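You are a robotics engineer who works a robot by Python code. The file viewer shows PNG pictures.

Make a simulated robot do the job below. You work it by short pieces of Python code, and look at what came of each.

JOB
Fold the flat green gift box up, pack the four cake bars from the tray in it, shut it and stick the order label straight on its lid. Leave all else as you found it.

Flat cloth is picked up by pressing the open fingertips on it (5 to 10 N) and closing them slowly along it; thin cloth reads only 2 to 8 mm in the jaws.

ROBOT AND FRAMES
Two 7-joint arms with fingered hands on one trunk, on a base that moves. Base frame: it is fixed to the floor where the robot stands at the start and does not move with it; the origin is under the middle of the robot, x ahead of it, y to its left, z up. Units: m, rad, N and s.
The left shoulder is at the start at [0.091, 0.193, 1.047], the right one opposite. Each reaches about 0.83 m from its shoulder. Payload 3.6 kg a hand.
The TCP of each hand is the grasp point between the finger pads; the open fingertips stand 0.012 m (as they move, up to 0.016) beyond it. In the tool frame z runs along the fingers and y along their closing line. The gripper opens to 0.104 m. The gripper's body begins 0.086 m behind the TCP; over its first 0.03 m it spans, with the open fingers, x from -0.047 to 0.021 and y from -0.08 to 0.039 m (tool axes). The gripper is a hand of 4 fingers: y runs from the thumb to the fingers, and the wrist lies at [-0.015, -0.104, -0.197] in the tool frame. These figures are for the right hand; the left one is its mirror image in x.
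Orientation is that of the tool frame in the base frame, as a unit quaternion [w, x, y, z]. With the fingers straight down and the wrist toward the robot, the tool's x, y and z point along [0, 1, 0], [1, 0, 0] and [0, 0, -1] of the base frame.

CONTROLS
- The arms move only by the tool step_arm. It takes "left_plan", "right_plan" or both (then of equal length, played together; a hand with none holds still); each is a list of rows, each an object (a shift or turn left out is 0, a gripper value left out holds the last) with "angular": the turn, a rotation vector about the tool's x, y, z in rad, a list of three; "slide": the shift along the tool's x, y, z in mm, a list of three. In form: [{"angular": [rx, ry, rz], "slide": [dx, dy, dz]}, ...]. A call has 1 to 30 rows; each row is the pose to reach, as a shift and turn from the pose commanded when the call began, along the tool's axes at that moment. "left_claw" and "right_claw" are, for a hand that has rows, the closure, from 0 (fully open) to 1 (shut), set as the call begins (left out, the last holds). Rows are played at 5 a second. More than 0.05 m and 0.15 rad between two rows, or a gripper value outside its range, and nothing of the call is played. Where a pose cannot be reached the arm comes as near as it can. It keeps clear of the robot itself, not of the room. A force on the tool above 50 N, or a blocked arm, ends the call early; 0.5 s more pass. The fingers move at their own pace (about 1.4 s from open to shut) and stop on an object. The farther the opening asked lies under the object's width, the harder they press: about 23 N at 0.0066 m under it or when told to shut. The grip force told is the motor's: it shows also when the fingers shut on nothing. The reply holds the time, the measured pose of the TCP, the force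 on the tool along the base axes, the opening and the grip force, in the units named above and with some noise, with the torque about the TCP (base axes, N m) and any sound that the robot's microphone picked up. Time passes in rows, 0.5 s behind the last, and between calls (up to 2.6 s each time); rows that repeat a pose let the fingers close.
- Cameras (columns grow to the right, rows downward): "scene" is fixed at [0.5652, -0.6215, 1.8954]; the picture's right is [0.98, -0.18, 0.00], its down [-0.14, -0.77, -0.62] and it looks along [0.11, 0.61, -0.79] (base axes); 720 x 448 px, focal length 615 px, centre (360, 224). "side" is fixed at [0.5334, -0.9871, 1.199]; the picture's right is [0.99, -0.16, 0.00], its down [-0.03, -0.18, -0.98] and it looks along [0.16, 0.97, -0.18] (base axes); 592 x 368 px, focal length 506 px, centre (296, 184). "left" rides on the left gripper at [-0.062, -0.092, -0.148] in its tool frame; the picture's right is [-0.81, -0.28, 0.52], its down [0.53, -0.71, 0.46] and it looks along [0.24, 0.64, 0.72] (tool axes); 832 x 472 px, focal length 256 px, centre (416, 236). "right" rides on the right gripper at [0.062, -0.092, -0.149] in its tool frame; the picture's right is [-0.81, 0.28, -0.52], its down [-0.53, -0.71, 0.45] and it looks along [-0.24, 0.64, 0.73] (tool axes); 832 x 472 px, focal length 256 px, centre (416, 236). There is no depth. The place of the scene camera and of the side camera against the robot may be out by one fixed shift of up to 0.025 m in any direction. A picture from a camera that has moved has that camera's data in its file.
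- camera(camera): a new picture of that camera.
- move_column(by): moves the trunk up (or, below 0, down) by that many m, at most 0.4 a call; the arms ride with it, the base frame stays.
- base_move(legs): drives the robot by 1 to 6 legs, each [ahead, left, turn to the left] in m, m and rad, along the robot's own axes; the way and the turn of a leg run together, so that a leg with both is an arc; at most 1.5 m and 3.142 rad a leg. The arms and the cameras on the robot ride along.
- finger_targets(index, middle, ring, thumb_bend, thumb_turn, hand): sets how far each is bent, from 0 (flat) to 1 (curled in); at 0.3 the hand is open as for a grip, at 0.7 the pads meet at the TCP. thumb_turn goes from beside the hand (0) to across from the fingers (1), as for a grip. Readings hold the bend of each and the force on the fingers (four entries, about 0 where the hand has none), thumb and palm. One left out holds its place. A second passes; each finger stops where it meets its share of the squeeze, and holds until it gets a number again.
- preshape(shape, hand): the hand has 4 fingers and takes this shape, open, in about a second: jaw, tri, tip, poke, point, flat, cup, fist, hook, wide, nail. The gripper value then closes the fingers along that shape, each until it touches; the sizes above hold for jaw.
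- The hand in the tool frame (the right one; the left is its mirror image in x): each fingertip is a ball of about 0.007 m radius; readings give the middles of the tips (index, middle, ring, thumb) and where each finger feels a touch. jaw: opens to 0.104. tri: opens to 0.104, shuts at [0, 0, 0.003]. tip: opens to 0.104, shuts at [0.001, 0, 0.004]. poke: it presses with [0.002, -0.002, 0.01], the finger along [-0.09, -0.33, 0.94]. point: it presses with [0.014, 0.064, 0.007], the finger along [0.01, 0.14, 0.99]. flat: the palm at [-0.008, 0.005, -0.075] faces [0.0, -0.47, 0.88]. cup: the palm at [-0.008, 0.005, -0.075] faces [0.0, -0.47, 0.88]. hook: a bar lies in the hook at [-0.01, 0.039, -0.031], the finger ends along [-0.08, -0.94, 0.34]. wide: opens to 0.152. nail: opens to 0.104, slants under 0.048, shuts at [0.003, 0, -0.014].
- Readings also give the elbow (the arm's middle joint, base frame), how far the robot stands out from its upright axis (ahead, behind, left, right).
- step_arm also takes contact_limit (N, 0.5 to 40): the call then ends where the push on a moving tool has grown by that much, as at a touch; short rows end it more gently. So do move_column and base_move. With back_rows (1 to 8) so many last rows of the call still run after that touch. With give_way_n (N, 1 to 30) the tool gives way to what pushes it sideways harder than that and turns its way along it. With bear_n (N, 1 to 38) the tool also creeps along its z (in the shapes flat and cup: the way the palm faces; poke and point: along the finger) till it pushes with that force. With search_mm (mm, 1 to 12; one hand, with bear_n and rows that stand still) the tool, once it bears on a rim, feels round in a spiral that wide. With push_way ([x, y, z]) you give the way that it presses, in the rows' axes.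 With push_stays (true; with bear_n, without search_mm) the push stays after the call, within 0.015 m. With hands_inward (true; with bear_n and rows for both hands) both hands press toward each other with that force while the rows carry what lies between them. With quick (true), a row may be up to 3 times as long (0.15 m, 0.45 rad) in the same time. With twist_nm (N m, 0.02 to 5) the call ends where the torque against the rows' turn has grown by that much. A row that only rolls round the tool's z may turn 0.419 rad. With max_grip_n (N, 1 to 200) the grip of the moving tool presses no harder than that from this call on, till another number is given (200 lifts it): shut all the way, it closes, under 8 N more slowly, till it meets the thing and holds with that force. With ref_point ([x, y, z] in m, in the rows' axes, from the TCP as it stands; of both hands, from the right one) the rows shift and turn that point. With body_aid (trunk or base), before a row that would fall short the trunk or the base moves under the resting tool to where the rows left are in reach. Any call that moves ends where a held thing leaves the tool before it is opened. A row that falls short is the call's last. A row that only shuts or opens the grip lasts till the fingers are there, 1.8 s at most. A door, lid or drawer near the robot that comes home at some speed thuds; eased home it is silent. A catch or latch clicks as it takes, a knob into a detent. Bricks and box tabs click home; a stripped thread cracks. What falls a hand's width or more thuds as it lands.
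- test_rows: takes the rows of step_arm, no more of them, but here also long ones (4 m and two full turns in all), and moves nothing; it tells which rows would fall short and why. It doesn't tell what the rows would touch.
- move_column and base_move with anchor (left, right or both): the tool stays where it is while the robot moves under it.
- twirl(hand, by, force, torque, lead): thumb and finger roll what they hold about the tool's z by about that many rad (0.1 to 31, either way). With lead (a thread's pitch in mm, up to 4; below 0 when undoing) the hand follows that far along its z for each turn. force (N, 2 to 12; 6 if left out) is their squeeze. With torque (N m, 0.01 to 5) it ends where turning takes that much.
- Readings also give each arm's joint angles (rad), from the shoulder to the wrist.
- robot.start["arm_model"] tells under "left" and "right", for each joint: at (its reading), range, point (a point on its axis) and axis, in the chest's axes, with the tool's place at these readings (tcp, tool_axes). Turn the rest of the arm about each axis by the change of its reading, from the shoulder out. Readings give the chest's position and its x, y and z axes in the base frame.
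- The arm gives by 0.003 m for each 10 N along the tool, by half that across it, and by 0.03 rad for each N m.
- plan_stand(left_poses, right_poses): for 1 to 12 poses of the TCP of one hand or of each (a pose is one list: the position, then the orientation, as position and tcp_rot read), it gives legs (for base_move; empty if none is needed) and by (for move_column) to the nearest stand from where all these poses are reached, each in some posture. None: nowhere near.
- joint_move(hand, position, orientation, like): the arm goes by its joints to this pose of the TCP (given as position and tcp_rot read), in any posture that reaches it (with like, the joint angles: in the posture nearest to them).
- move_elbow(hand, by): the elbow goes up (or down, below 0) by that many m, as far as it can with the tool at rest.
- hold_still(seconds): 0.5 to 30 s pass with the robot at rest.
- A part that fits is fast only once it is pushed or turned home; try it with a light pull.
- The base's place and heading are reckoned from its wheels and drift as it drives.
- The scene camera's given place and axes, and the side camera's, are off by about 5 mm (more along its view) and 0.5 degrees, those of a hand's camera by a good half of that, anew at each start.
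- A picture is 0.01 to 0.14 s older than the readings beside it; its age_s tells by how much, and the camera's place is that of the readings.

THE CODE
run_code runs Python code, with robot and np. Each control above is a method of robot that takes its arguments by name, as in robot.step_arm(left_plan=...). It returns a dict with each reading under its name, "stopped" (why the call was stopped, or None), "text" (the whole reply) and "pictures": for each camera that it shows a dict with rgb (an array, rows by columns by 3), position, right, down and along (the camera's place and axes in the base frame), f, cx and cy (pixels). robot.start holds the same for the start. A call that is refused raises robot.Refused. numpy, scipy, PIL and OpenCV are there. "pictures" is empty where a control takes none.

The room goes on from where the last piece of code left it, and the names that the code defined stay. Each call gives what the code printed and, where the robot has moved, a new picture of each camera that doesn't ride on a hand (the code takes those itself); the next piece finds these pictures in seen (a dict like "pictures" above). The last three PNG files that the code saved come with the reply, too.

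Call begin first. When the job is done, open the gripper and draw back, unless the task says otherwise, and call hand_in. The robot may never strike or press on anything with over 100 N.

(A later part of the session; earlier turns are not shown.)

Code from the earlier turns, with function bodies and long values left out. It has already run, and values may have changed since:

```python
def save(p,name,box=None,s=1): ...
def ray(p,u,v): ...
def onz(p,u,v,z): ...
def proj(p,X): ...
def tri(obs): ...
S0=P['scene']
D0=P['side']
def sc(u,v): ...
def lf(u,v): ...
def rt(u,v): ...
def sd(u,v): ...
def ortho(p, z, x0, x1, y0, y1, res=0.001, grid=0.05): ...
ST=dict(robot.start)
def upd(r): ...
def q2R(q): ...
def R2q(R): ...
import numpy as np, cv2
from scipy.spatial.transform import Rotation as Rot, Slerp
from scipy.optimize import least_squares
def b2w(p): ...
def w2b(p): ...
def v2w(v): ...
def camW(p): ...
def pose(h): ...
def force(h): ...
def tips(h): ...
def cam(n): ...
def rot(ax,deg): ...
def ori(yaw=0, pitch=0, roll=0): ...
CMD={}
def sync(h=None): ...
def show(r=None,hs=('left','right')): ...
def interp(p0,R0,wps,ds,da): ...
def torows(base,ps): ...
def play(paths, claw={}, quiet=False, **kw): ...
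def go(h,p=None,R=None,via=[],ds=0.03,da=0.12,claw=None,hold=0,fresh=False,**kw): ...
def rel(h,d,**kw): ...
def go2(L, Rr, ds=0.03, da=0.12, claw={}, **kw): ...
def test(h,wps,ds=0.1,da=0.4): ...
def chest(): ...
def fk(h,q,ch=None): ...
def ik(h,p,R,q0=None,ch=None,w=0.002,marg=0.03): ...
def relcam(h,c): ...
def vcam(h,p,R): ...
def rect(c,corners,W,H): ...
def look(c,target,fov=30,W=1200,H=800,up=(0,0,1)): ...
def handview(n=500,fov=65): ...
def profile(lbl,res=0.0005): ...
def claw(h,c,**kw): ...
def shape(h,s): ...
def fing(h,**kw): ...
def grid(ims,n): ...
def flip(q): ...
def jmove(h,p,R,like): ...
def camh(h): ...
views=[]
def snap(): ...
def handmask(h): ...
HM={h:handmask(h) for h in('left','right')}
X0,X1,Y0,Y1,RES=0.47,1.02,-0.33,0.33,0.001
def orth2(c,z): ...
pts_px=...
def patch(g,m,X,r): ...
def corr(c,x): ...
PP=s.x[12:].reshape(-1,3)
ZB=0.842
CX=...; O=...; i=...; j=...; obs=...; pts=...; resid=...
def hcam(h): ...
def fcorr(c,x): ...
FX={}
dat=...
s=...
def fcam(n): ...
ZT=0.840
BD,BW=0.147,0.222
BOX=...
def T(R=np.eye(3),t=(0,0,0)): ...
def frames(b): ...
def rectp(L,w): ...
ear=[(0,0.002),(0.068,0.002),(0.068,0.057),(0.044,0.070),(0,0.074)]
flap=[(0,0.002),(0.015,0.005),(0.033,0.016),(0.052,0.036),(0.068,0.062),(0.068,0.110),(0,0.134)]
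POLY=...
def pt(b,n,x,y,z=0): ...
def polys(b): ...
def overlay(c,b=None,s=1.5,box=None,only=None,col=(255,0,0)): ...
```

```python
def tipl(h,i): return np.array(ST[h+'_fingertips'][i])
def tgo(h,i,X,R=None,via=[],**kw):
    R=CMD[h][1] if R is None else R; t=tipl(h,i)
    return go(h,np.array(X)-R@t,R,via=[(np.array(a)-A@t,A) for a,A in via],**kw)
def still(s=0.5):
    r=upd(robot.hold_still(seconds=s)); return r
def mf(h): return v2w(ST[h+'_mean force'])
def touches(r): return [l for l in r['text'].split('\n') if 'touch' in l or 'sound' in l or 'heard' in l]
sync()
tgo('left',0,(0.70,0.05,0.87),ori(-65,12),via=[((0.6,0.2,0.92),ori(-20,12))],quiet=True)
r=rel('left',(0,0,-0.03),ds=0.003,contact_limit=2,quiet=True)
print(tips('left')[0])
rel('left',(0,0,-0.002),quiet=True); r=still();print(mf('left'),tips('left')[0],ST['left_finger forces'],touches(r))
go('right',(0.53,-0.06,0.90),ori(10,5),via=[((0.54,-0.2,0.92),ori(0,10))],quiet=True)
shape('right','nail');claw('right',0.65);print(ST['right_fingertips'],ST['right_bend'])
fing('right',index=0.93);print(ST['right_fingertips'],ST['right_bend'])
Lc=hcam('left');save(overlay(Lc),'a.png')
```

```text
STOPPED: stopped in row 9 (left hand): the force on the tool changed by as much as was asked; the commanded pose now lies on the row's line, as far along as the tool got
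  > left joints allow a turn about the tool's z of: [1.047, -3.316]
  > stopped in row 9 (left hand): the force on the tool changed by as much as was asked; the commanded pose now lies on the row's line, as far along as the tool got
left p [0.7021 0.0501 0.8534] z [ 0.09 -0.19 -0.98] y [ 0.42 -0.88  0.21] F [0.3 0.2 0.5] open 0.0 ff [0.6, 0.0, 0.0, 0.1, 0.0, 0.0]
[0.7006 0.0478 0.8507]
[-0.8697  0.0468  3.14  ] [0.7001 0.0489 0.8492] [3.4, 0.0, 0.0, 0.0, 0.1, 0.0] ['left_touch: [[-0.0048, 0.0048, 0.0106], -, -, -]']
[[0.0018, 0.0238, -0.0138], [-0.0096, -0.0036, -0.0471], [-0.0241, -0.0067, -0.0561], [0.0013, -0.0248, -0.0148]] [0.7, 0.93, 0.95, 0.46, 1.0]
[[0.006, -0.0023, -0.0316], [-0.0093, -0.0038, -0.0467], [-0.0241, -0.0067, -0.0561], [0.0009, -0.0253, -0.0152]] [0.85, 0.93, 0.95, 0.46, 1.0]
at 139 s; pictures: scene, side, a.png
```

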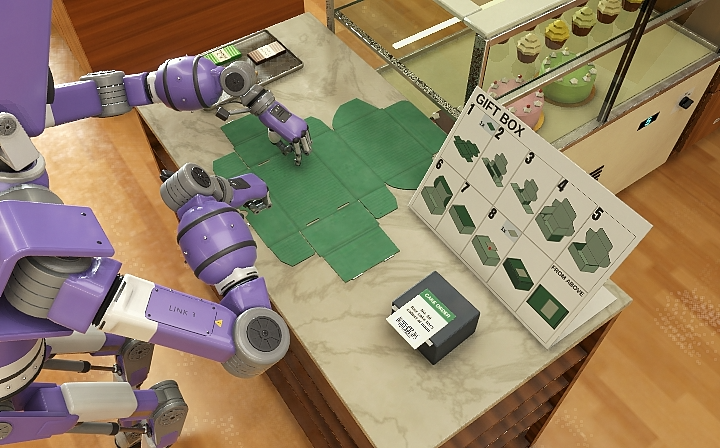

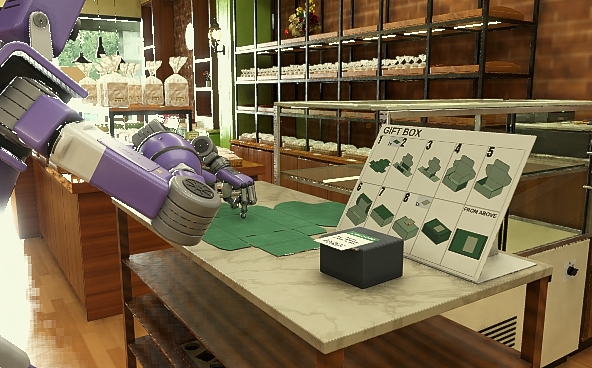

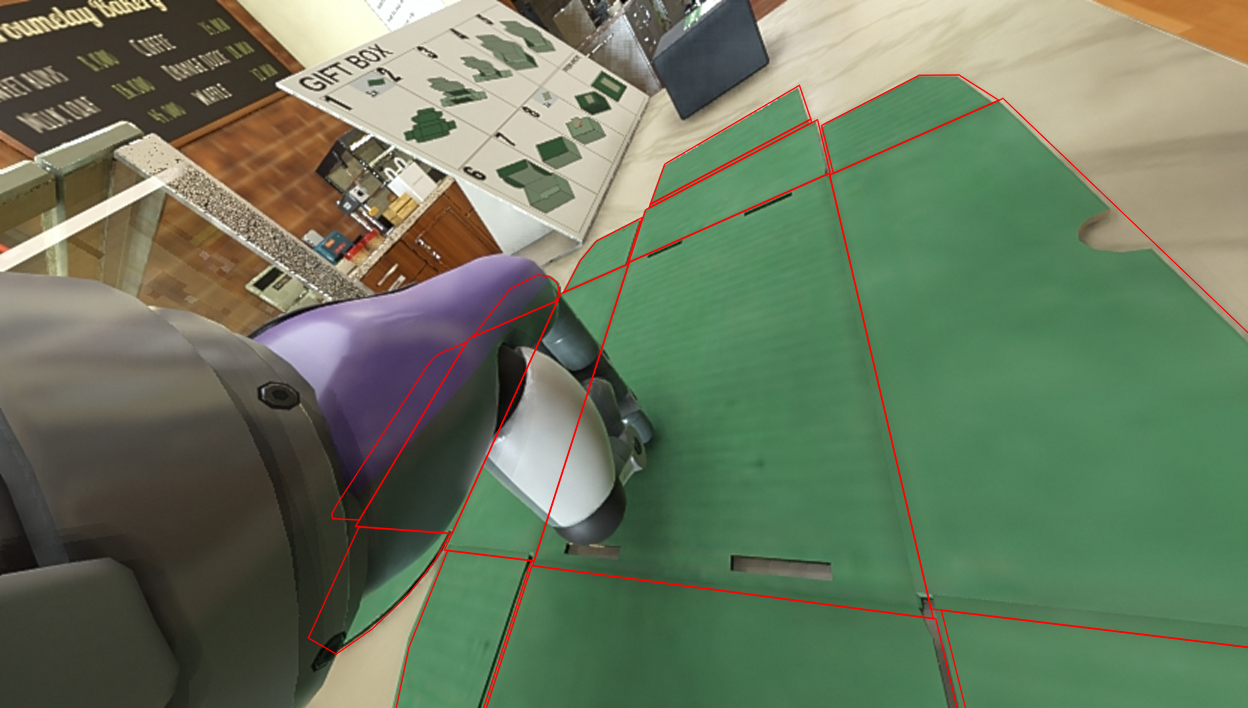

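```python
def st(h,r=None):
    r=still(); print(h,'F',mf(h).round(2),'tips',tips(h)[[0,3]].round(4).tolist(),'ff',ST[h+'_finger forces'],[t for t in touches(r) if not t.startswith('left' if h=='right' else 'right')]); return r
tgo('right',3,(0.510,-0.05,0.862),ori(0,3),quiet=True)
r=rel('right',(0,0,-0.022),ds=0.002,contact_limit=1.5,quiet=True)
st('right')
Rc=hcam('right');save(overlay(Rc),'a.png');save(look(Rc,tips('right')[3],30,900,700),'b.png')
```

```text
STOPPED: stopped in row 9 (right hand): the force on the tool changed by as much as was asked; the commanded pose now lies on the row's line, as far along as the tool got
  > right joints allow a turn about the tool's z of: [0.349, -4.363]
  > stopped in row 9 (right hand): the force on the tool changed by as much as was asked; the commanded pose now lies on the row's line, as far along as the tool got
right p [ 0.5353 -0.0529  0.8343] z [ 0.05  0.   -1.  ] y [ 1.   -0.    0.05] F [-1.1 -0.2 -0.1] open 0.018 ff [0.0, 0.1, 0.1, 0.0, 0.3, 0.1]
right F [-0.01 -0.07  0.16] tips [[0.5195, -0.0485, 0.8784], [0.5093, -0.0519, 0.8482]] ff [0.0, 0.0, 0.0, 0.0, 0.4, 0.0] ['right_touch: [-, -, -, [0.0012, -0.0267, -0.0069]]']
at 143 s; pictures: scene, side, a.png, b.png
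```

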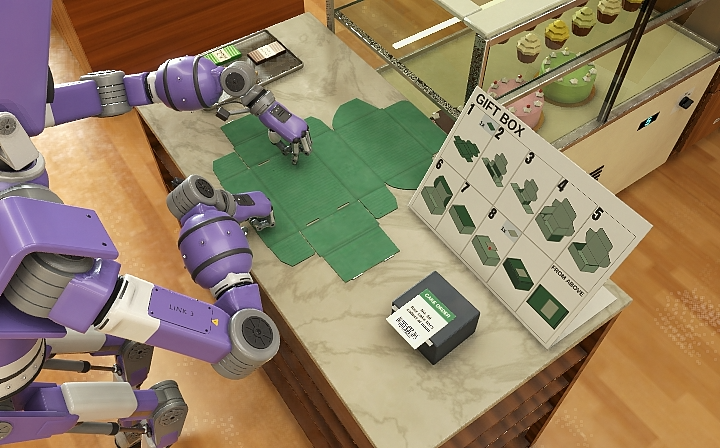

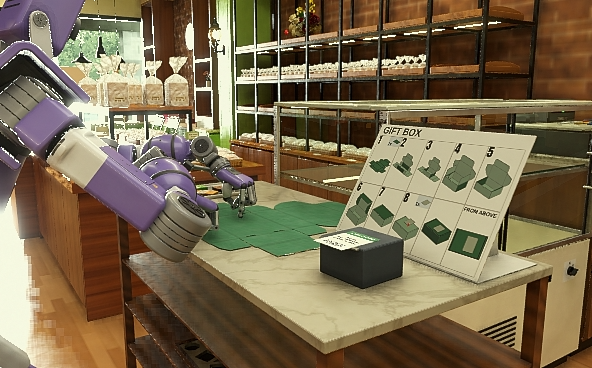

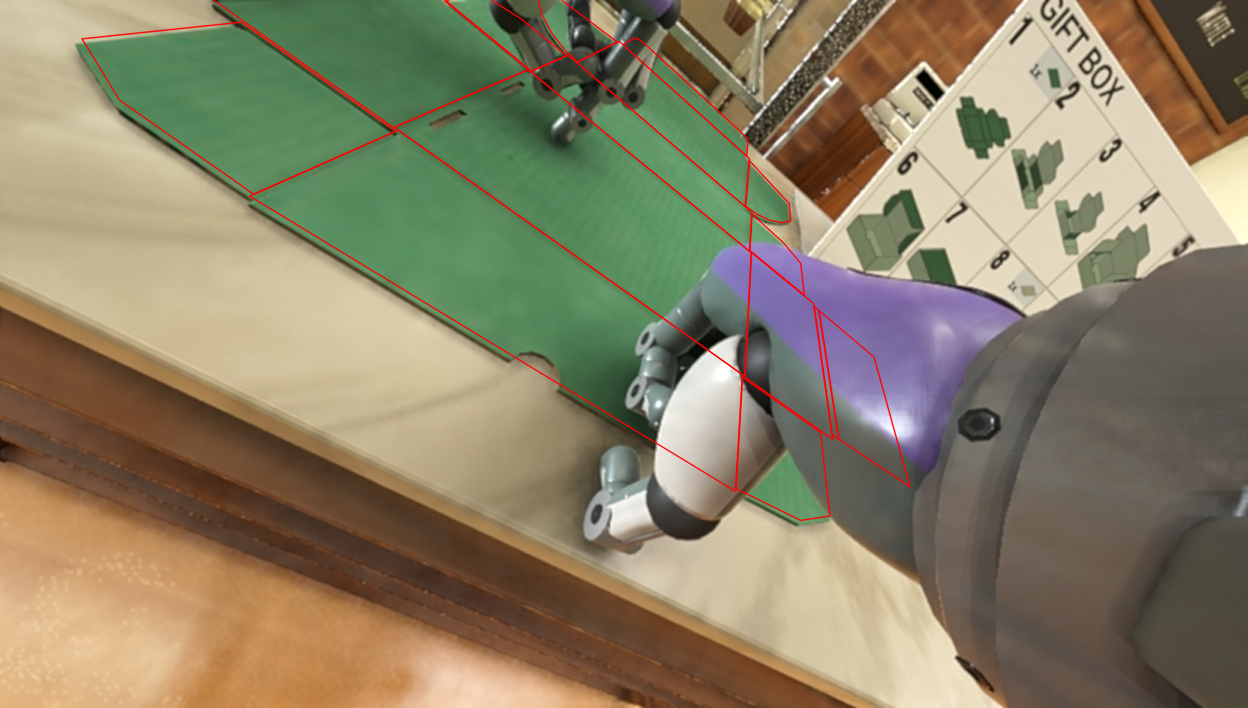

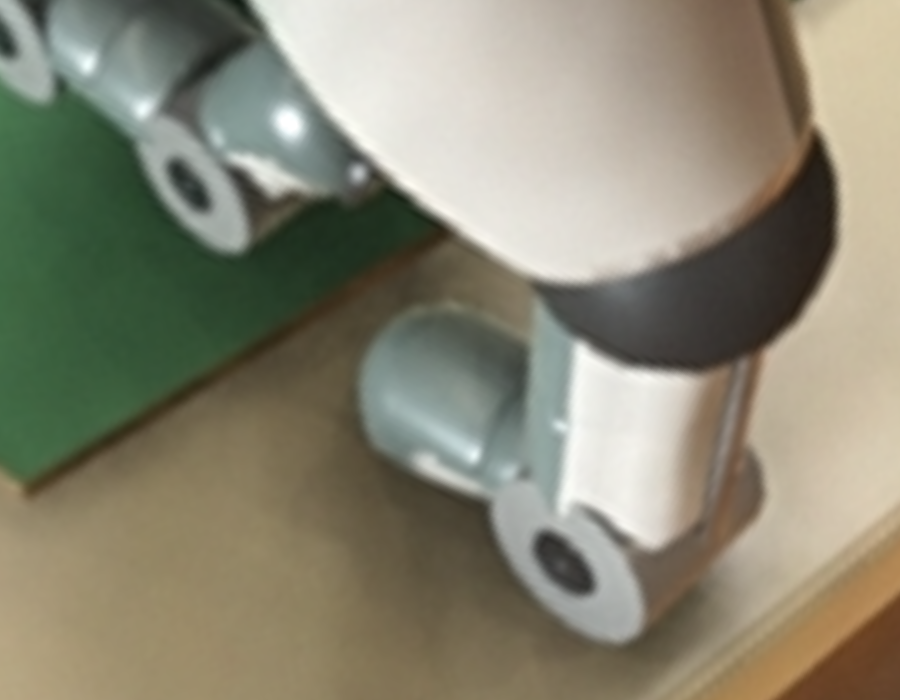

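```python
rel('left',(0,0,-0.001),quiet=True)
rel('right',(0,0,-0.0007),quiet=True)
ims=[]
for i in range(6):
    rel('right',(0.006 if i==0 else 0.003,0,0),ds=0.003,quiet=True); st('right')
    Rc=hcam('right');ims.append(look(Rc,tips('right')[3]+[0.005,0.012,0],35,450,400)['rgb'])
    if abs(mf('right')[0])>3: break
while len(ims)<6: ims.append(ims[-1]*0)
save(grid(ims,3),'a.png');print(mf('left'))
```

```text
right F [-0.01 -0.06  0.45] tips [[0.5247, -0.0478, 0.8784], [0.5144, -0.0512, 0.8482]] ff [0.0, 0.1, 0.0, 0.0, 0.4, 0.0] ['right_touch: [-, -, -, [0.0015, -0.0269, -0.0071]]']
right F [-0.86 -0.02  1.9 ] tips [[0.5293, -0.0483, 0.8767], [0.519, -0.0516, 0.8465]] ff [0.0, 0.0, 0.0, 0.0, 2.1, 0.0] ['right_touch: [-, -, -, [-0.0011, -0.0284, -0.0065]]']
right F [-0.79  0.22  0.43] tips [[0.5316, -0.0475, 0.8801], [0.5213, -0.0508, 0.8499]] ff [0.0, 0.0, 0.0, 0.0, 0.2, 0.1] []
right F [-2.01 -0.29  2.44] tips [[0.5334, -0.0483, 0.878], [0.5208, -0.0513, 0.8468]] ff [0.0, 0.1, 0.1, 0.0, 3.3, 0.1] ['right_touch: [-, -, -, [-0.001, -0.0264, -0.0069]]']
right F [-2.58 -0.33  2.84] tips [[0.5368, -0.048, 0.8781], [0.5241, -0.0509, 0.8469]] ff [0.1, 0.0, 0.0, 0.1, 3.9, 0.1] ['right_touch: [-, -, -, [-0.0007, -0.0257, -0.0067]]']
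right F [-2.9  -0.28  2.77] tips [[0.5394, -0.048, 0.8786], [0.5267, -0.0509, 0.8474]] ff [0.0, 0.1, 0.0, 0.0, 4.1, 0.0] ['right_touch: [-, -, -, [-0.0005, -0.0253, -0.0067]]']
[0.8739 0.2263 1.45  ]
at 150 s; pictures: scene, side, a.png
```

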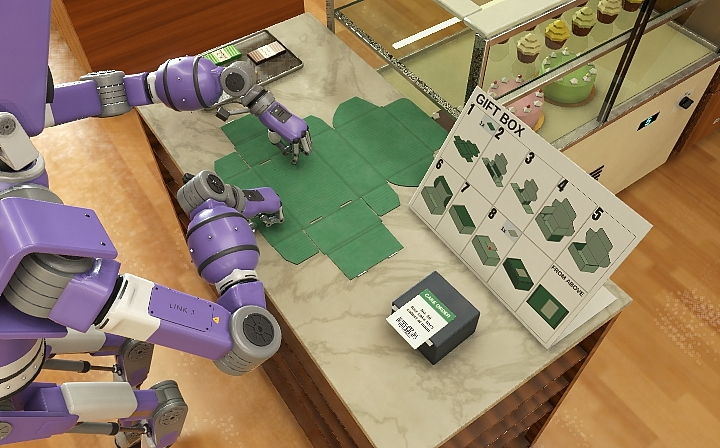

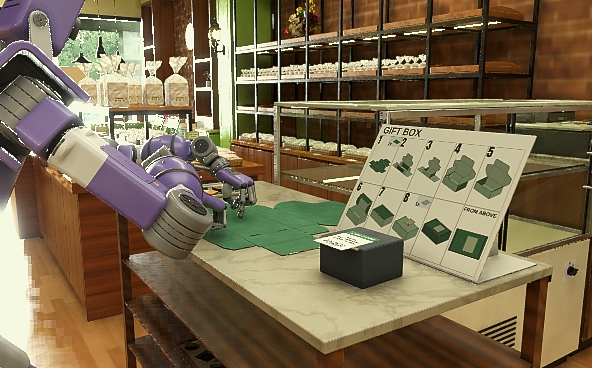

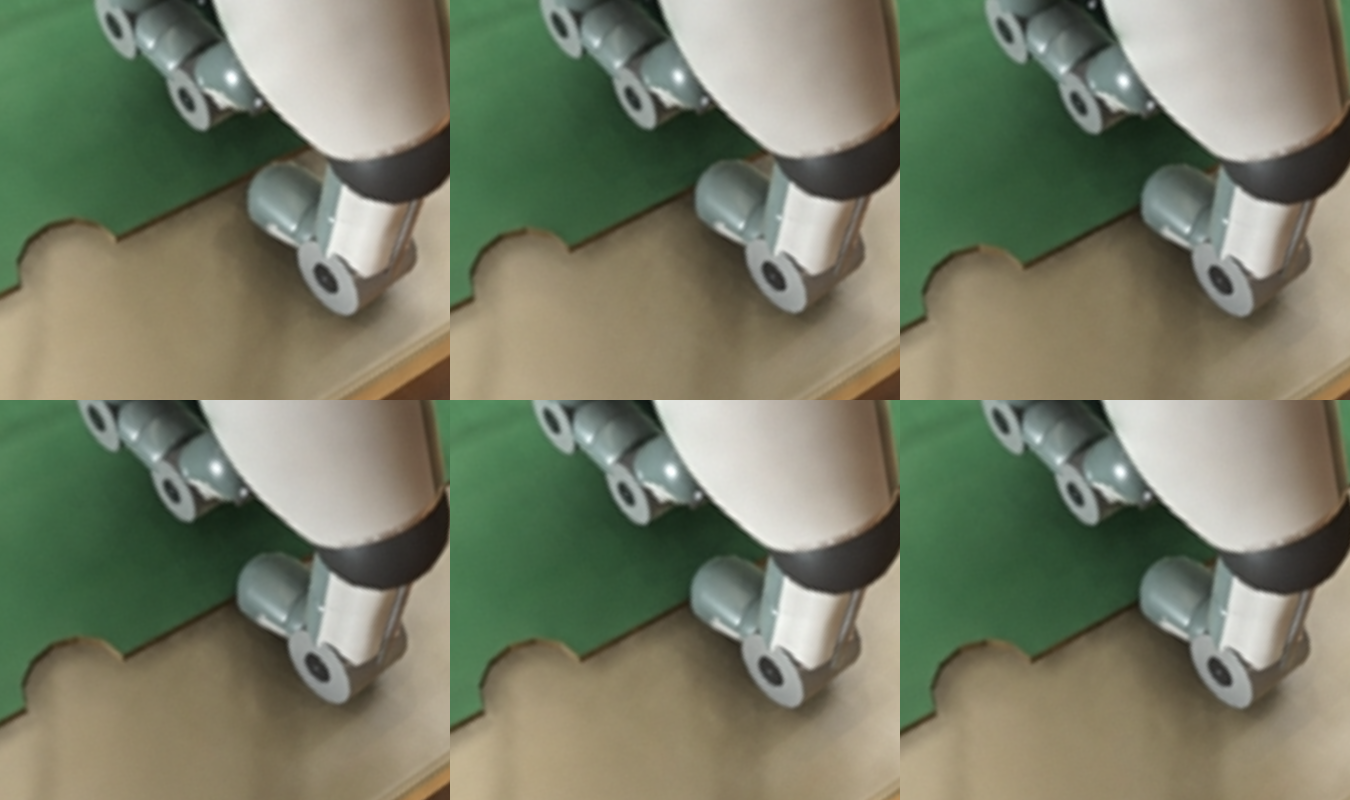

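```python
from scipy.ndimage import map_coordinates, gaussian_filter
def green(c):
    a=c['rgb'].astype(float)+4; return (a[...,1]-a[...,0])/(a[...,1]+a[...,0])
def fitpts(obs,free,b=None,prior=None):
    # obs: (cam,panel,x,y,u,v)
    b=dict(b or BOX); sc_={k:(0.001 if k in'xyz' else 1) for k in free}
    x0=np.array([b[k] for k in free],float)
    def f(x):
        d=dict(b); d.update(zip(free,x)); fr=frames(d)
        e=[proj(c,(fr[n]@np.array([px,py,0.001,1]))[:3])-[u,v] for c,n,px,py,u,v in obs]
        return np.r_[np.concatenate(e),0.02*(x-x0)/np.array([sc_[k] for k in free])]
    s=least_squares(f,x0,x_scale=[sc_[k] for k in free]); b.update(zip(free,map(float,s.x)))
    print({k:round(b[k],4) for k in free},'res',s.fun[:2*len(obs)].round(1)); return b
def fitedge(cams,free,b=None,rng=(8,5,3,2),verbose=True):
    # fit silhouette (green vs not green)
    b=dict(b or BOX); G=[gaussian_filter(green(c),0.6) for c in cams]; sc_=np.array([(0.001 if k in'xyz' else 1) for k in free])
    S=[]
    for n,Q in POLY.items():
        Q=np.array(Q)
        for i in range(len(Q)):
            a,e=Q[i],Q[(i+1)%len(Q)]; L=np.linalg.norm(e-a); m=max(1,int(L/0.008))
            for t in (np.arange(m)+0.5)/m: S.append((n,a+(e-a)*t,(e-a)/L))
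    names=[s[0] for s in S];A=np.array([[*s[1],0.001,1] for s in S]);Dv=np.array([[*s[2],0,0] for s in S])
    def world(d):
        fr=frames(d); M=np.array([fr[n] for n in names]); return np.einsum('nij,nj->ni',M,A)[:,:3],np.einsum('nij,nj->ni',M,Dv)[:,:3]
    for R_ in rng:
        X,D=world(b); C=[]
        for c,g in zip(cams,G):
            uv=proj(c,X); t=proj(c,X+0.001*D)-uv; t/=np.linalg.norm(t,axis=1)[:,None]+1e-9; nn=np.c_[-t[:,1],t[:,0]]
            ok=(((X-c['position'])@c['along'])>0.03)&(uv[:,0]>R_+4)&(uv[:,1]>R_+4)&(uv[:,0]<g.shape[1]-R_-4)&(uv[:,1]<g.shape[0]-R_-4)
            ss=np.arange(-R_-3,R_+3.01,0.5); Pp=uv[:,None]+nn[:,None]*ss[None,:,None]
            pr=map_coordinates(g,[Pp[...,1]-0.5,Pp[...,0]-0.5],order=1,mode='nearest')
            if 'hand' in c: ok&=map_coordinates(HM[c['hand']],[uv[:,1],uv[:,0]],order=0,mode='nearest')>0
            idx=[];tg=[]
            for i in np.where(ok)[0]:
                p_=pr[i]-0.11; z=np.where((p_[:-1]*p_[1:]<0)&(abs(ss[:-1])<=R_))[0]
                if len(z)!=1: continue
                z=z[0]; lo,hi=sorted([pr[i][max(z-4,0)],pr[i][min(z+5,len(ss)-1)]])
                if hi<0.17 or lo>0.05: continue
                idx.append(i); tg.append(uv[i]+nn[i]*(ss[z]+0.5*p_[z]/(p_[z]-p_[z+1])))
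            if idx: C.append((c,np.array(idx),np.array(tg),nn[idx]))
        x0=np.array([b[k] for k in free],float)
        def f(x):
            d=dict(b); d.update(zip(free,x)); X,_=world(d)
            return np.r_[np.concatenate([((proj(c,X[i])-tg)*nn).sum(1) for c,i,tg,nn in C]),0.15*(x-x0)/sc_]
        s=least_squares(f,x0,x_scale=sc_,loss='cauchy',f_scale=max(1,R_/3)); b.update(zip(free,map(float,s.x)))
    if verbose: print({k:round(b[k],4 if k in'xyz' else 1) for k in free},'n',[len(c[1]) for c in C],'med',np.median(abs(s.fun)).round(2))
    return b
go('right',CMD['right'][0]+[-0.015,0,0.04],via=[(CMD['right'][0]+[-0.012,0,0.004],CMD['right'][1])],quiet=True)
rel('left',(0,0,0.04),quiet=True); shape('left','jaw'); claw('left',0)
go('left',(0.70,0.01,0.90),ori(-88,0),quiet=True)
Lc=hcam('left');Rc=hcam('right');Sc=fcam('scene')
BOX.update(yaw=2.5,x=0.681,y=-0.006)
BOX=fitedge([Lc,Rc,Sc],['x','y','yaw'])
save(overlay(Lc),'a.png');save(overlay(Rc),'b.png')
```

```text
{'x': 0.6847, 'y': -0.0092, 'yaw': 0.9} n [55, 104, 199] med 0.8
at 157 s; pictures: scene, side, a.png, b.png
```

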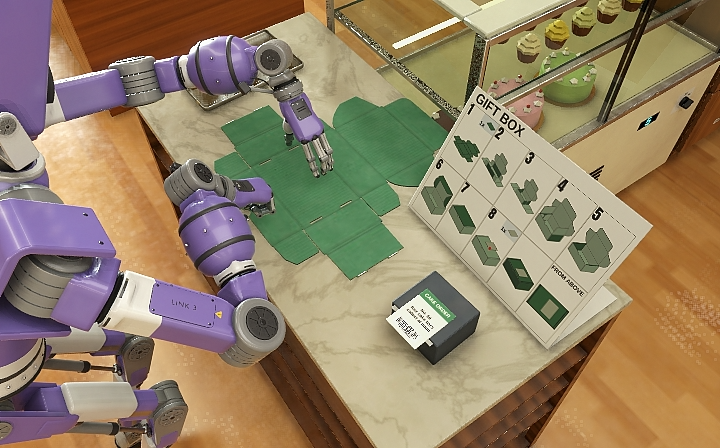

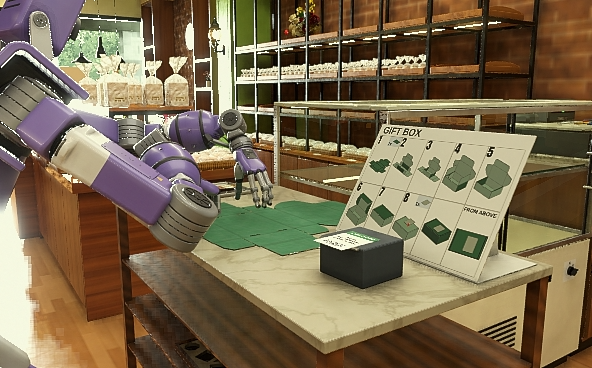

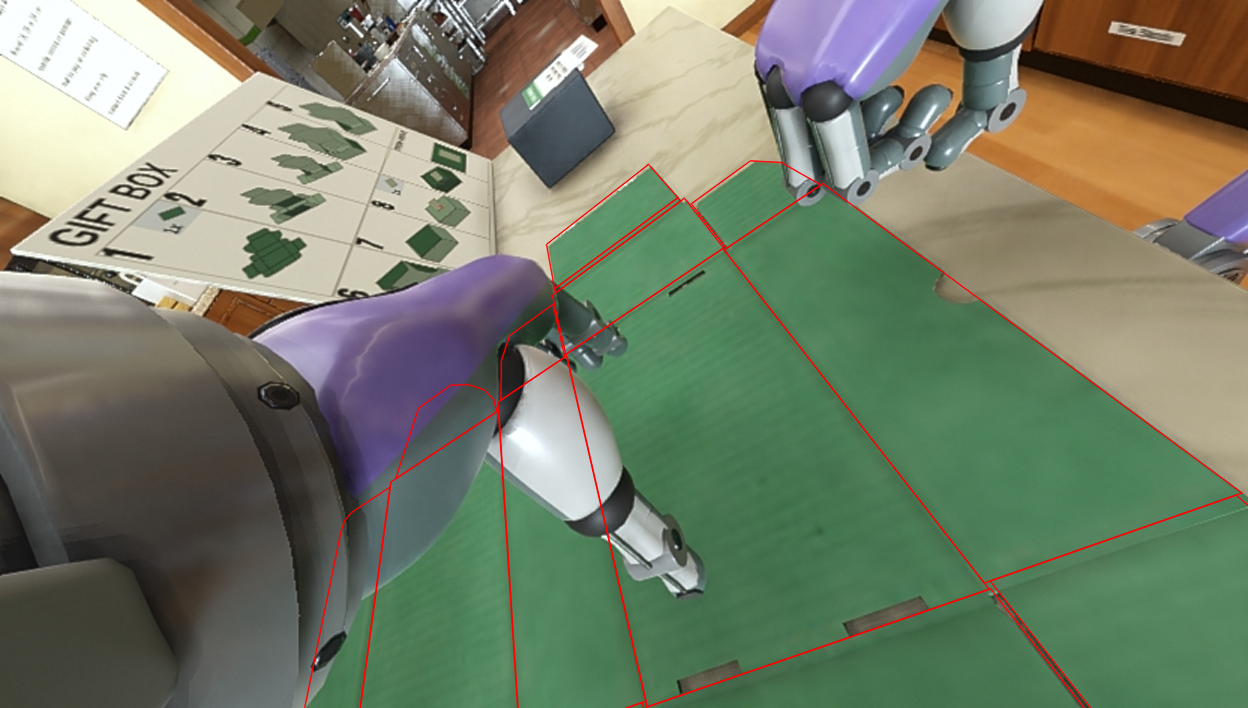

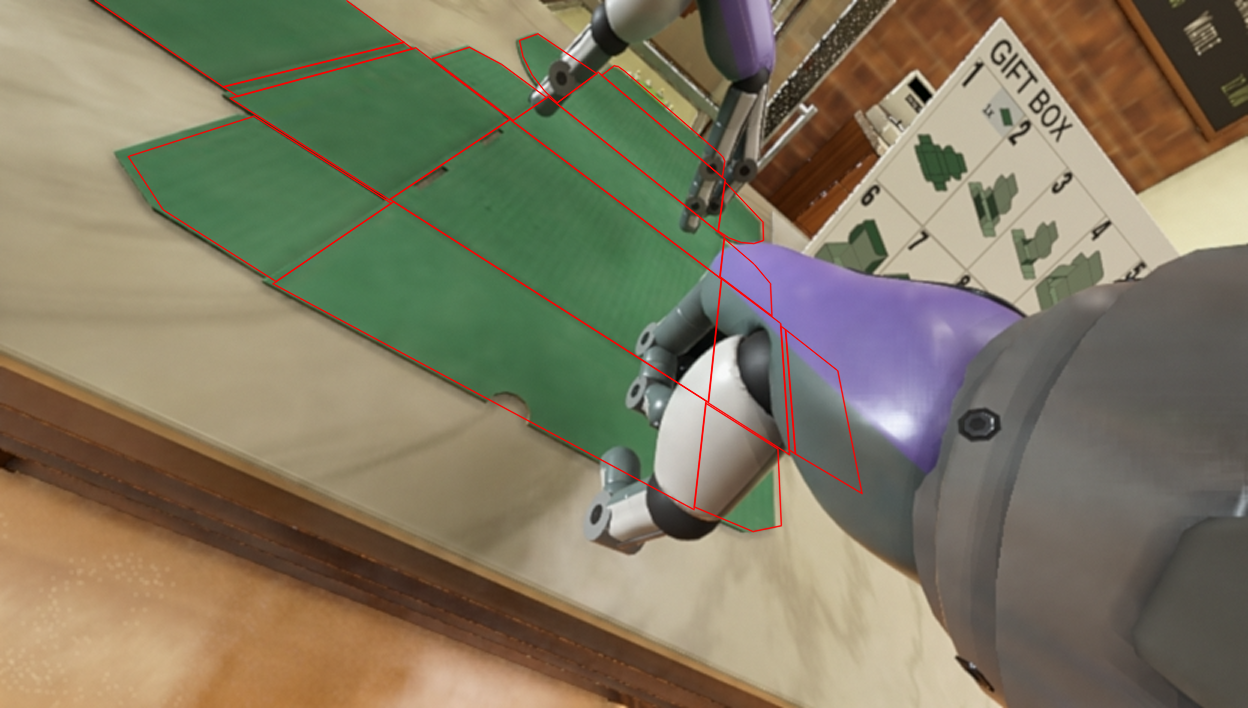

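```python
def press(h,n,rows=4,stay=True,**kw):
    r=upd(robot.step_arm(**{h+'_plan':[dict(slide=[0,0,0])]*rows},bear_n=n,push_stays=stay,**kw)); sync(h); return r
go('left',(0.715,0.0,0.860),ori(-90,0),quiet=True)
r=press('left',10,6);show(r,['left']);st('left')
tgo('right',3,(0.520,-0.04,0.86),ori(0,0),quiet=True)
tgo('right',3,(0.520,-0.04,0.8485),quiet=True,ds=0.004);st('right')
for i in range(8):
    rel('right',(0.004 if i==0 else 0.002,0,0),ds=0.003,quiet=True); st('right')
    if abs(mf('right')[0])>2.5: break
print(mf('left'))
```

```text
> left joints allow a turn about the tool's z of: [0.175, -2.967]
left p [0.7169 0.0015 0.8528] z [ 0.   -0.02 -1.  ] y [ 0.01 -1.    0.02] F [-0.3  3.6 11.2] open 0.097 ff [0.0, 10.6, 0.0, 0.0, 0.5, 0.0]
left F [ 0.06  3.87 11.4 ] tips [[0.7109, -0.0558, 0.8513], [0.7166, 0.0604, 0.8512]] ff [0.1, 10.1, 0.0, 0.0, 0.3, 0.0] ['left_touch: [-, [0.0091, 0.0621, 0.0126], -, [-0.0003, -0.0589, 0.0085]]']
right F [-0.3   0.09 -0.05] tips [[0.5314, -0.0367, 0.8791], [0.5192, -0.0398, 0.8487]] ff [0.0, 0.0, 0.0, 0.1, 0.1, 0.1] []
right F [ 0.19  0.18 -0.37] tips [[0.5359, -0.0355, 0.8802], [0.5238, -0.0387, 0.8498]] ff [0.0, 0.0, 0.0, 0.0, 0.0, 0.1] []
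right F [ 0.11 -0.01 -0.66] tips [[0.5376, -0.0357, 0.8792], [0.5254, -0.0389, 0.8488]] ff [0.1, 0.0, 0.0, 0.1, 0.0, 0.1] []
right F [ 0.29 -0.11 -0.48] tips [[0.5406, -0.0357, 0.8794], [0.5284, -0.0388, 0.849]] ff [0.0, 0.1, 0.1, 0.0, 0.0, 0.0] []
right F [-1.32 -0.51  0.57] tips [[0.5416, -0.0356, 0.8787], [0.5284, -0.0391, 0.8494]] ff [0.1, 0.0, 0.0, 0.0, 1.3, 0.0] ['right_touch: [-, -, -, [-0.0035, -0.0203, -0.0072]]']
right F [-3.64 -0.2   0.37] tips [[0.5431, -0.035, 0.8795], [0.5294, -0.0394, 0.8488]] ff [0.0, 0.0, 0.0, 0.0, 3.2, 0.0] ['right_touch: [-, -, -, [-0.0023, -0.0214, -0.0075]]']
[0.5983 2.432  9.6   ]
at 175 s; pictures: scene, side
```

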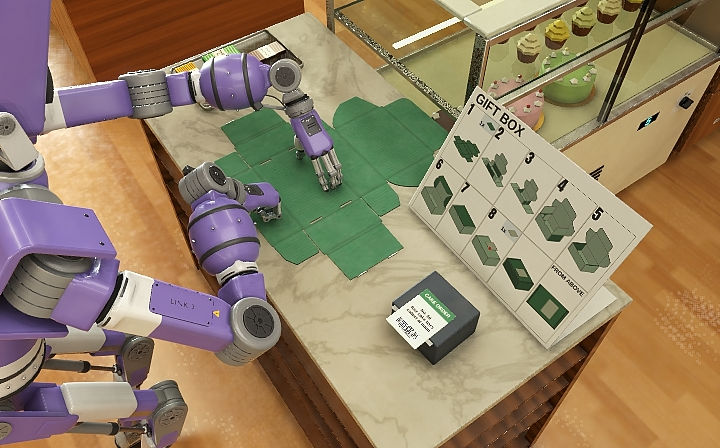

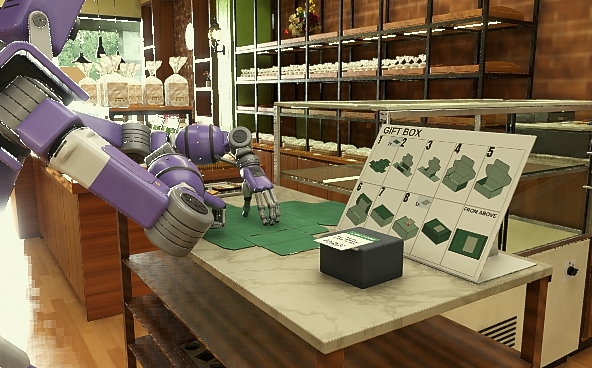

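```python
def arc(h,c,axis,degs,turn=0.0,base=None,tloc=None):
    # rotate tip point about the line (c,axis); tool turns by 'turn' share
    p0,R0=base or CMD[h]; t=tloc if tloc is not None else np.zeros(3); X=p0+R0@t; out=[]
    a=np.array(axis,float); a/=np.linalg.norm(a)
    for d in degs:
        Q=Rot.from_rotvec(a*np.radians(d)).as_matrix(); R=Rot.from_rotvec(a*np.radians(d*turn)).as_matrix()@R0
        out.append((c+Q@(X-c)-R@t,R))
    return out
hingeF=pt(BOX,'F',0,0.03); nailT=np.array([-0.002,-0.0214,-0.0075]); base0=CMD['right']
print(hingeF)
ims=[]
for degs in([1,2,3,4],[6,8,10],[13,16,19]):
    play({'right':arc('right',hingeF,(0,1,0),degs,0,base0,nailT)},quiet=True); st('right')
    Lc=hcam('left');ims.append(look(Lc,tips('right')[3]+[0.02,0.03,0],45,500,450)['rgb'])
save(grid(ims,3),'a.png');save(overlay(hcam('right')),'b.png')
```

```text
[ 0.6116 -0.0403  0.841 ]
right F [-3.01 -0.05 -0.73] tips [[0.5421, -0.0354, 0.8849], [0.5276, -0.0381, 0.8538]] ff [0.0, 0.1, 0.0, 0.0, 2.6, 0.0] ['right_touch: [-, -, -, [-0.002, -0.0216, -0.0062]]']
right F [-0.02 -0.26  0.04] tips [[0.5446, -0.0359, 0.8915], [0.5311, -0.0391, 0.8613]] ff [0.0, 0.1, 0.0, 0.0, 0.0, 0.0] []
right F [ 0.16 -0.54 -0.12] tips [[0.5477, -0.036, 0.9037], [0.5343, -0.0392, 0.8735]] ff [0.0, 0.1, 0.0, 0.1, 0.0, 0.1] []
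at 183 s; pictures: scene, side, a.png, b.png
```

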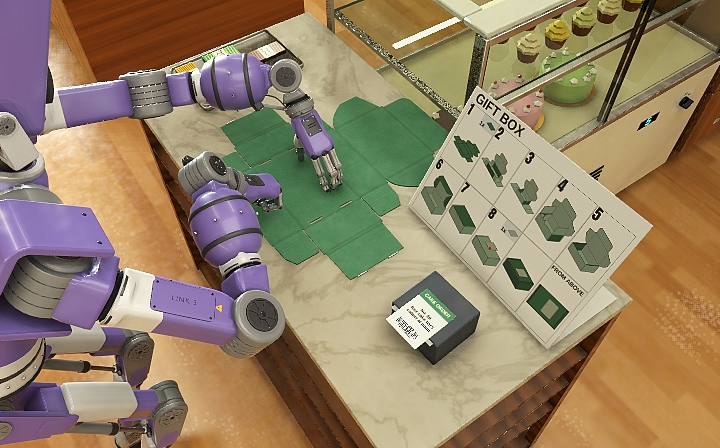

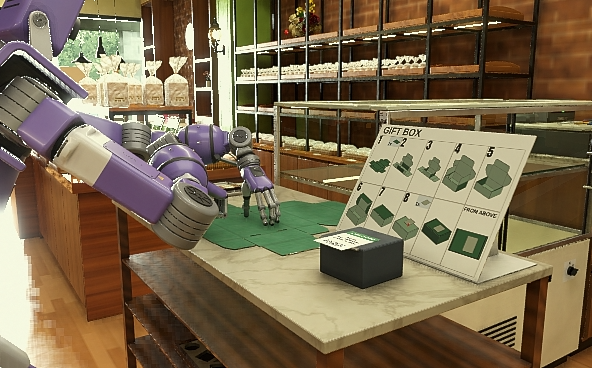

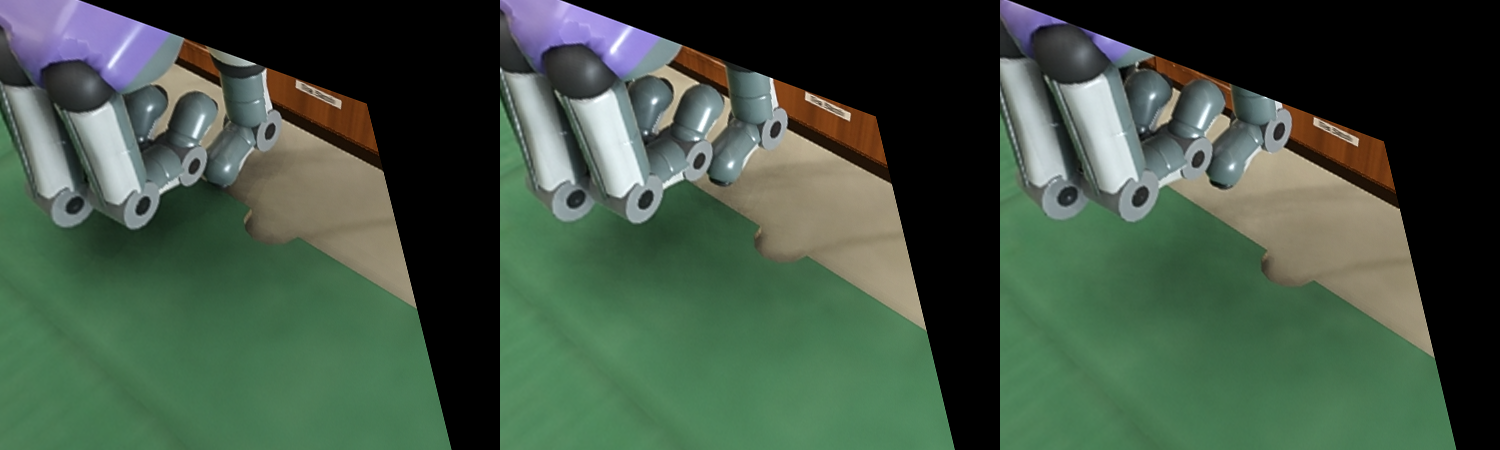

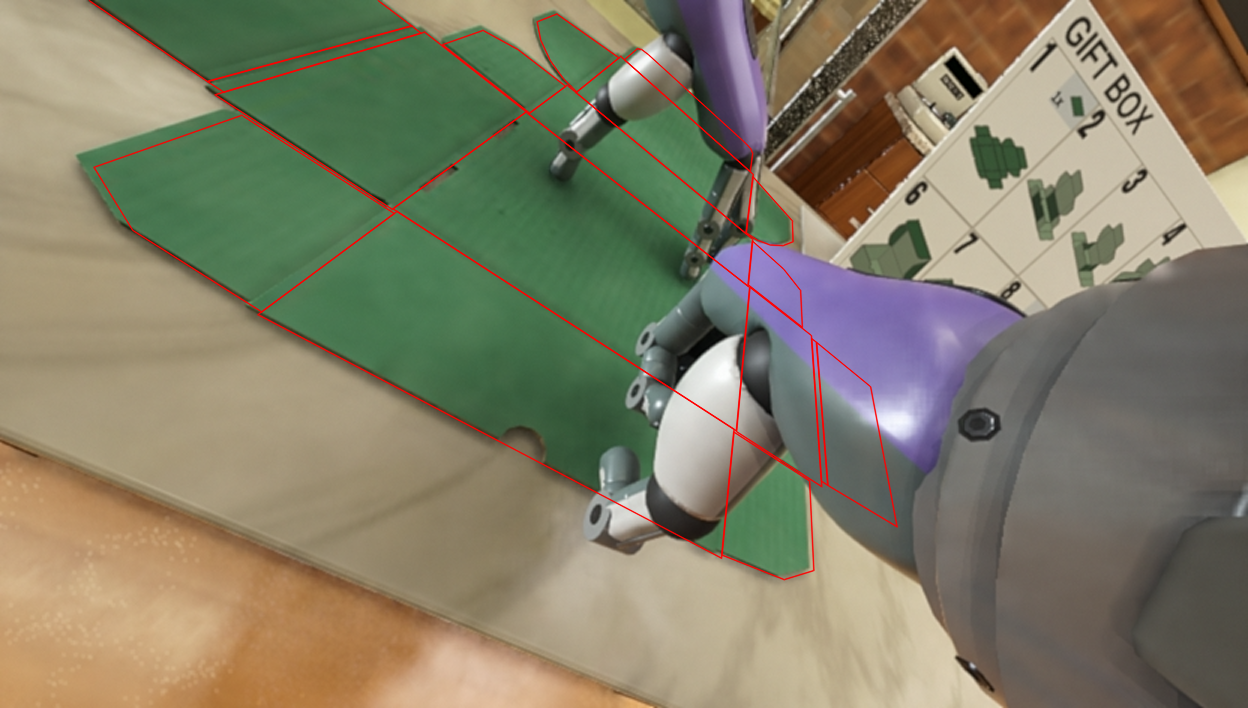

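```python
def touch(h):
    r=LAST; 
    for l in r['text'].split('\n'):
        if l.startswith(h+'_touch'): return l
def st(h):
    global LAST
    r=still(); LAST=r
    t=r.get(h+'_touch'); 
    print(h,'F',mf(h).round(2),'idx',tips(h)[0].round(4),'thb',tips(h)[3].round(4),'ff',ST[h+'_finger forces'],touch(h),[l for l in touches(r) if 'touch' not in l]); return r
tgo('right',3,(0.520,-0.04,0.862),ori(0,-3),quiet=True)
tgo('right',3,(0.522,-0.04,0.850),quiet=True,ds=0.004)
press('right',2,6,stay=False);st('right');print(tipl('right',3))
for i in range(5):
    rel('right',(0.005 if i==0 else 0.003,0,0),ds=0.0015,quiet=True,bear_n=2); st('right');print(tipl('right',3))
    if abs(mf('right')[0])>4: break
Lc=hcam('left');save(look(Lc,tips('right')[3]+[0.01,0.01,0],25,900,700),'a.png')
```

```text
right F [-0.74  0.24  2.97] idx [ 0.537  -0.0352  0.8766] thb [ 0.5229 -0.0385  0.8471] ff [0.0, 0.1, 0.0, 0.0, 3.2, 0.1] right_touch: [-, -, -, [-0.0012, -0.0236, -0.0083]] []
[ 0.001  -0.026  -0.0146]
right F [-0.9  -0.14  1.97] idx [ 0.542  -0.0359  0.8769] thb [ 0.5279 -0.0394  0.8474] ff [0.0, 0.0, 0.1, 0.0, 2.3, 0.0] right_touch: [-, -, -, [-0.0006, -0.0222, -0.0081]] []
[ 0.001  -0.026  -0.0146]
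right F [-3.88 -0.4   3.51] idx [ 0.5441 -0.0359  0.8775] thb [ 0.529  -0.0397  0.8491] ff [0.0, 0.0, 0.1, 0.0, 6.8, 0.0] right_touch: [-, -, -, [-0.001, -0.0208, -0.0093]] []
[ 0.0006 -0.0271 -0.0157]
right F [-6.94 -0.82  4.46] idx [ 0.5459 -0.0346  0.8772] thb [ 0.5298 -0.0379  0.8472] ff [0.1, 0.0, 0.0, 0.0, 12.1, 0.0] right_touch: [-, -, -, [-0.0005, -0.0232, -0.0075]] []
[ 0.0011 -0.0278 -0.0139]
at 198 s; pictures: scene, side, a.png
```

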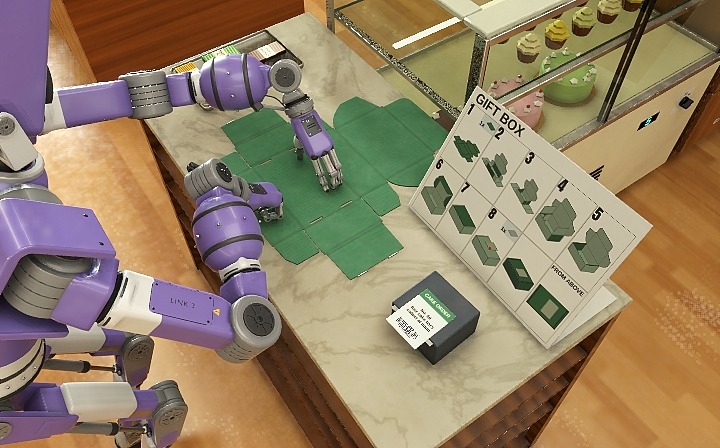

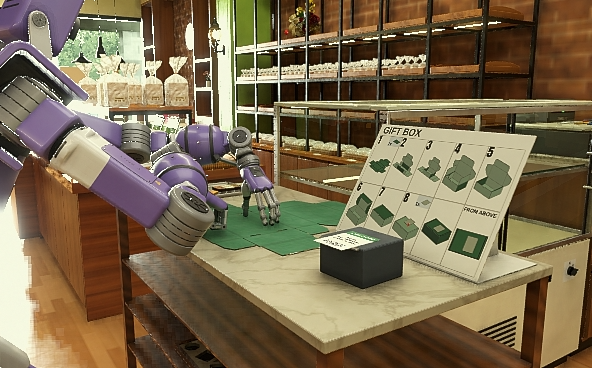

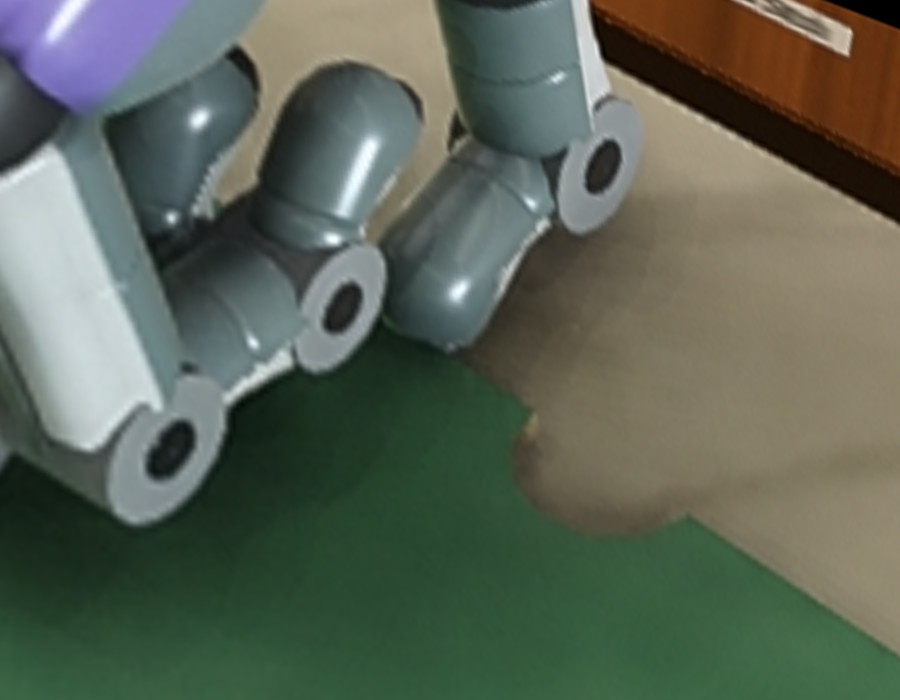

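```python
base0=CMD['right'];ims=[]
for degs in([1,2,3,4],[5,6,7,8],[10,12,14]):
    play({'right':arc('right',hingeF,(0,1,0),degs,0,base0,nailT)},quiet=True); st('right')
    Lc=hcam('left');ims.append(look(Lc,tips('right')[3]+[0.01,0.02,0],35,500,450)['rgb'])
save(grid(ims,3),'a.png');save(overlay(hcam('right')),'b.png')
```

```text
right F [-4.93 -0.31 -0.25] idx [ 0.5467 -0.036   0.8799] thb [ 0.5307 -0.0387  0.8497] ff [0.1, 0.0, 0.0, 0.1, 8.8, 0.0] right_touch: [-, -, -, [0.0026, -0.0226, -0.0073]] []
right F [-3.64  0.77 -1.32] idx [ 0.5463 -0.0362  0.8852] thb [ 0.5304 -0.039   0.8549] ff [0.1, 0.0, 0.0, 0.1, 6.6, 0.0] right_touch: [-, -, -, [0.0024, -0.0235, -0.0074]] []
right F [-5.12 -0.38 -1.62] idx [ 0.5497 -0.0349  0.8937] thb [ 0.5322 -0.0378  0.8623] ff [0.1, 0.1, 0.1, 0.1, 7.9, 0.1] right_touch: [-, -, -, [0.0028, -0.0243, -0.0066]] []
at 208 s; pictures: scene, side, a.png, b.png
```

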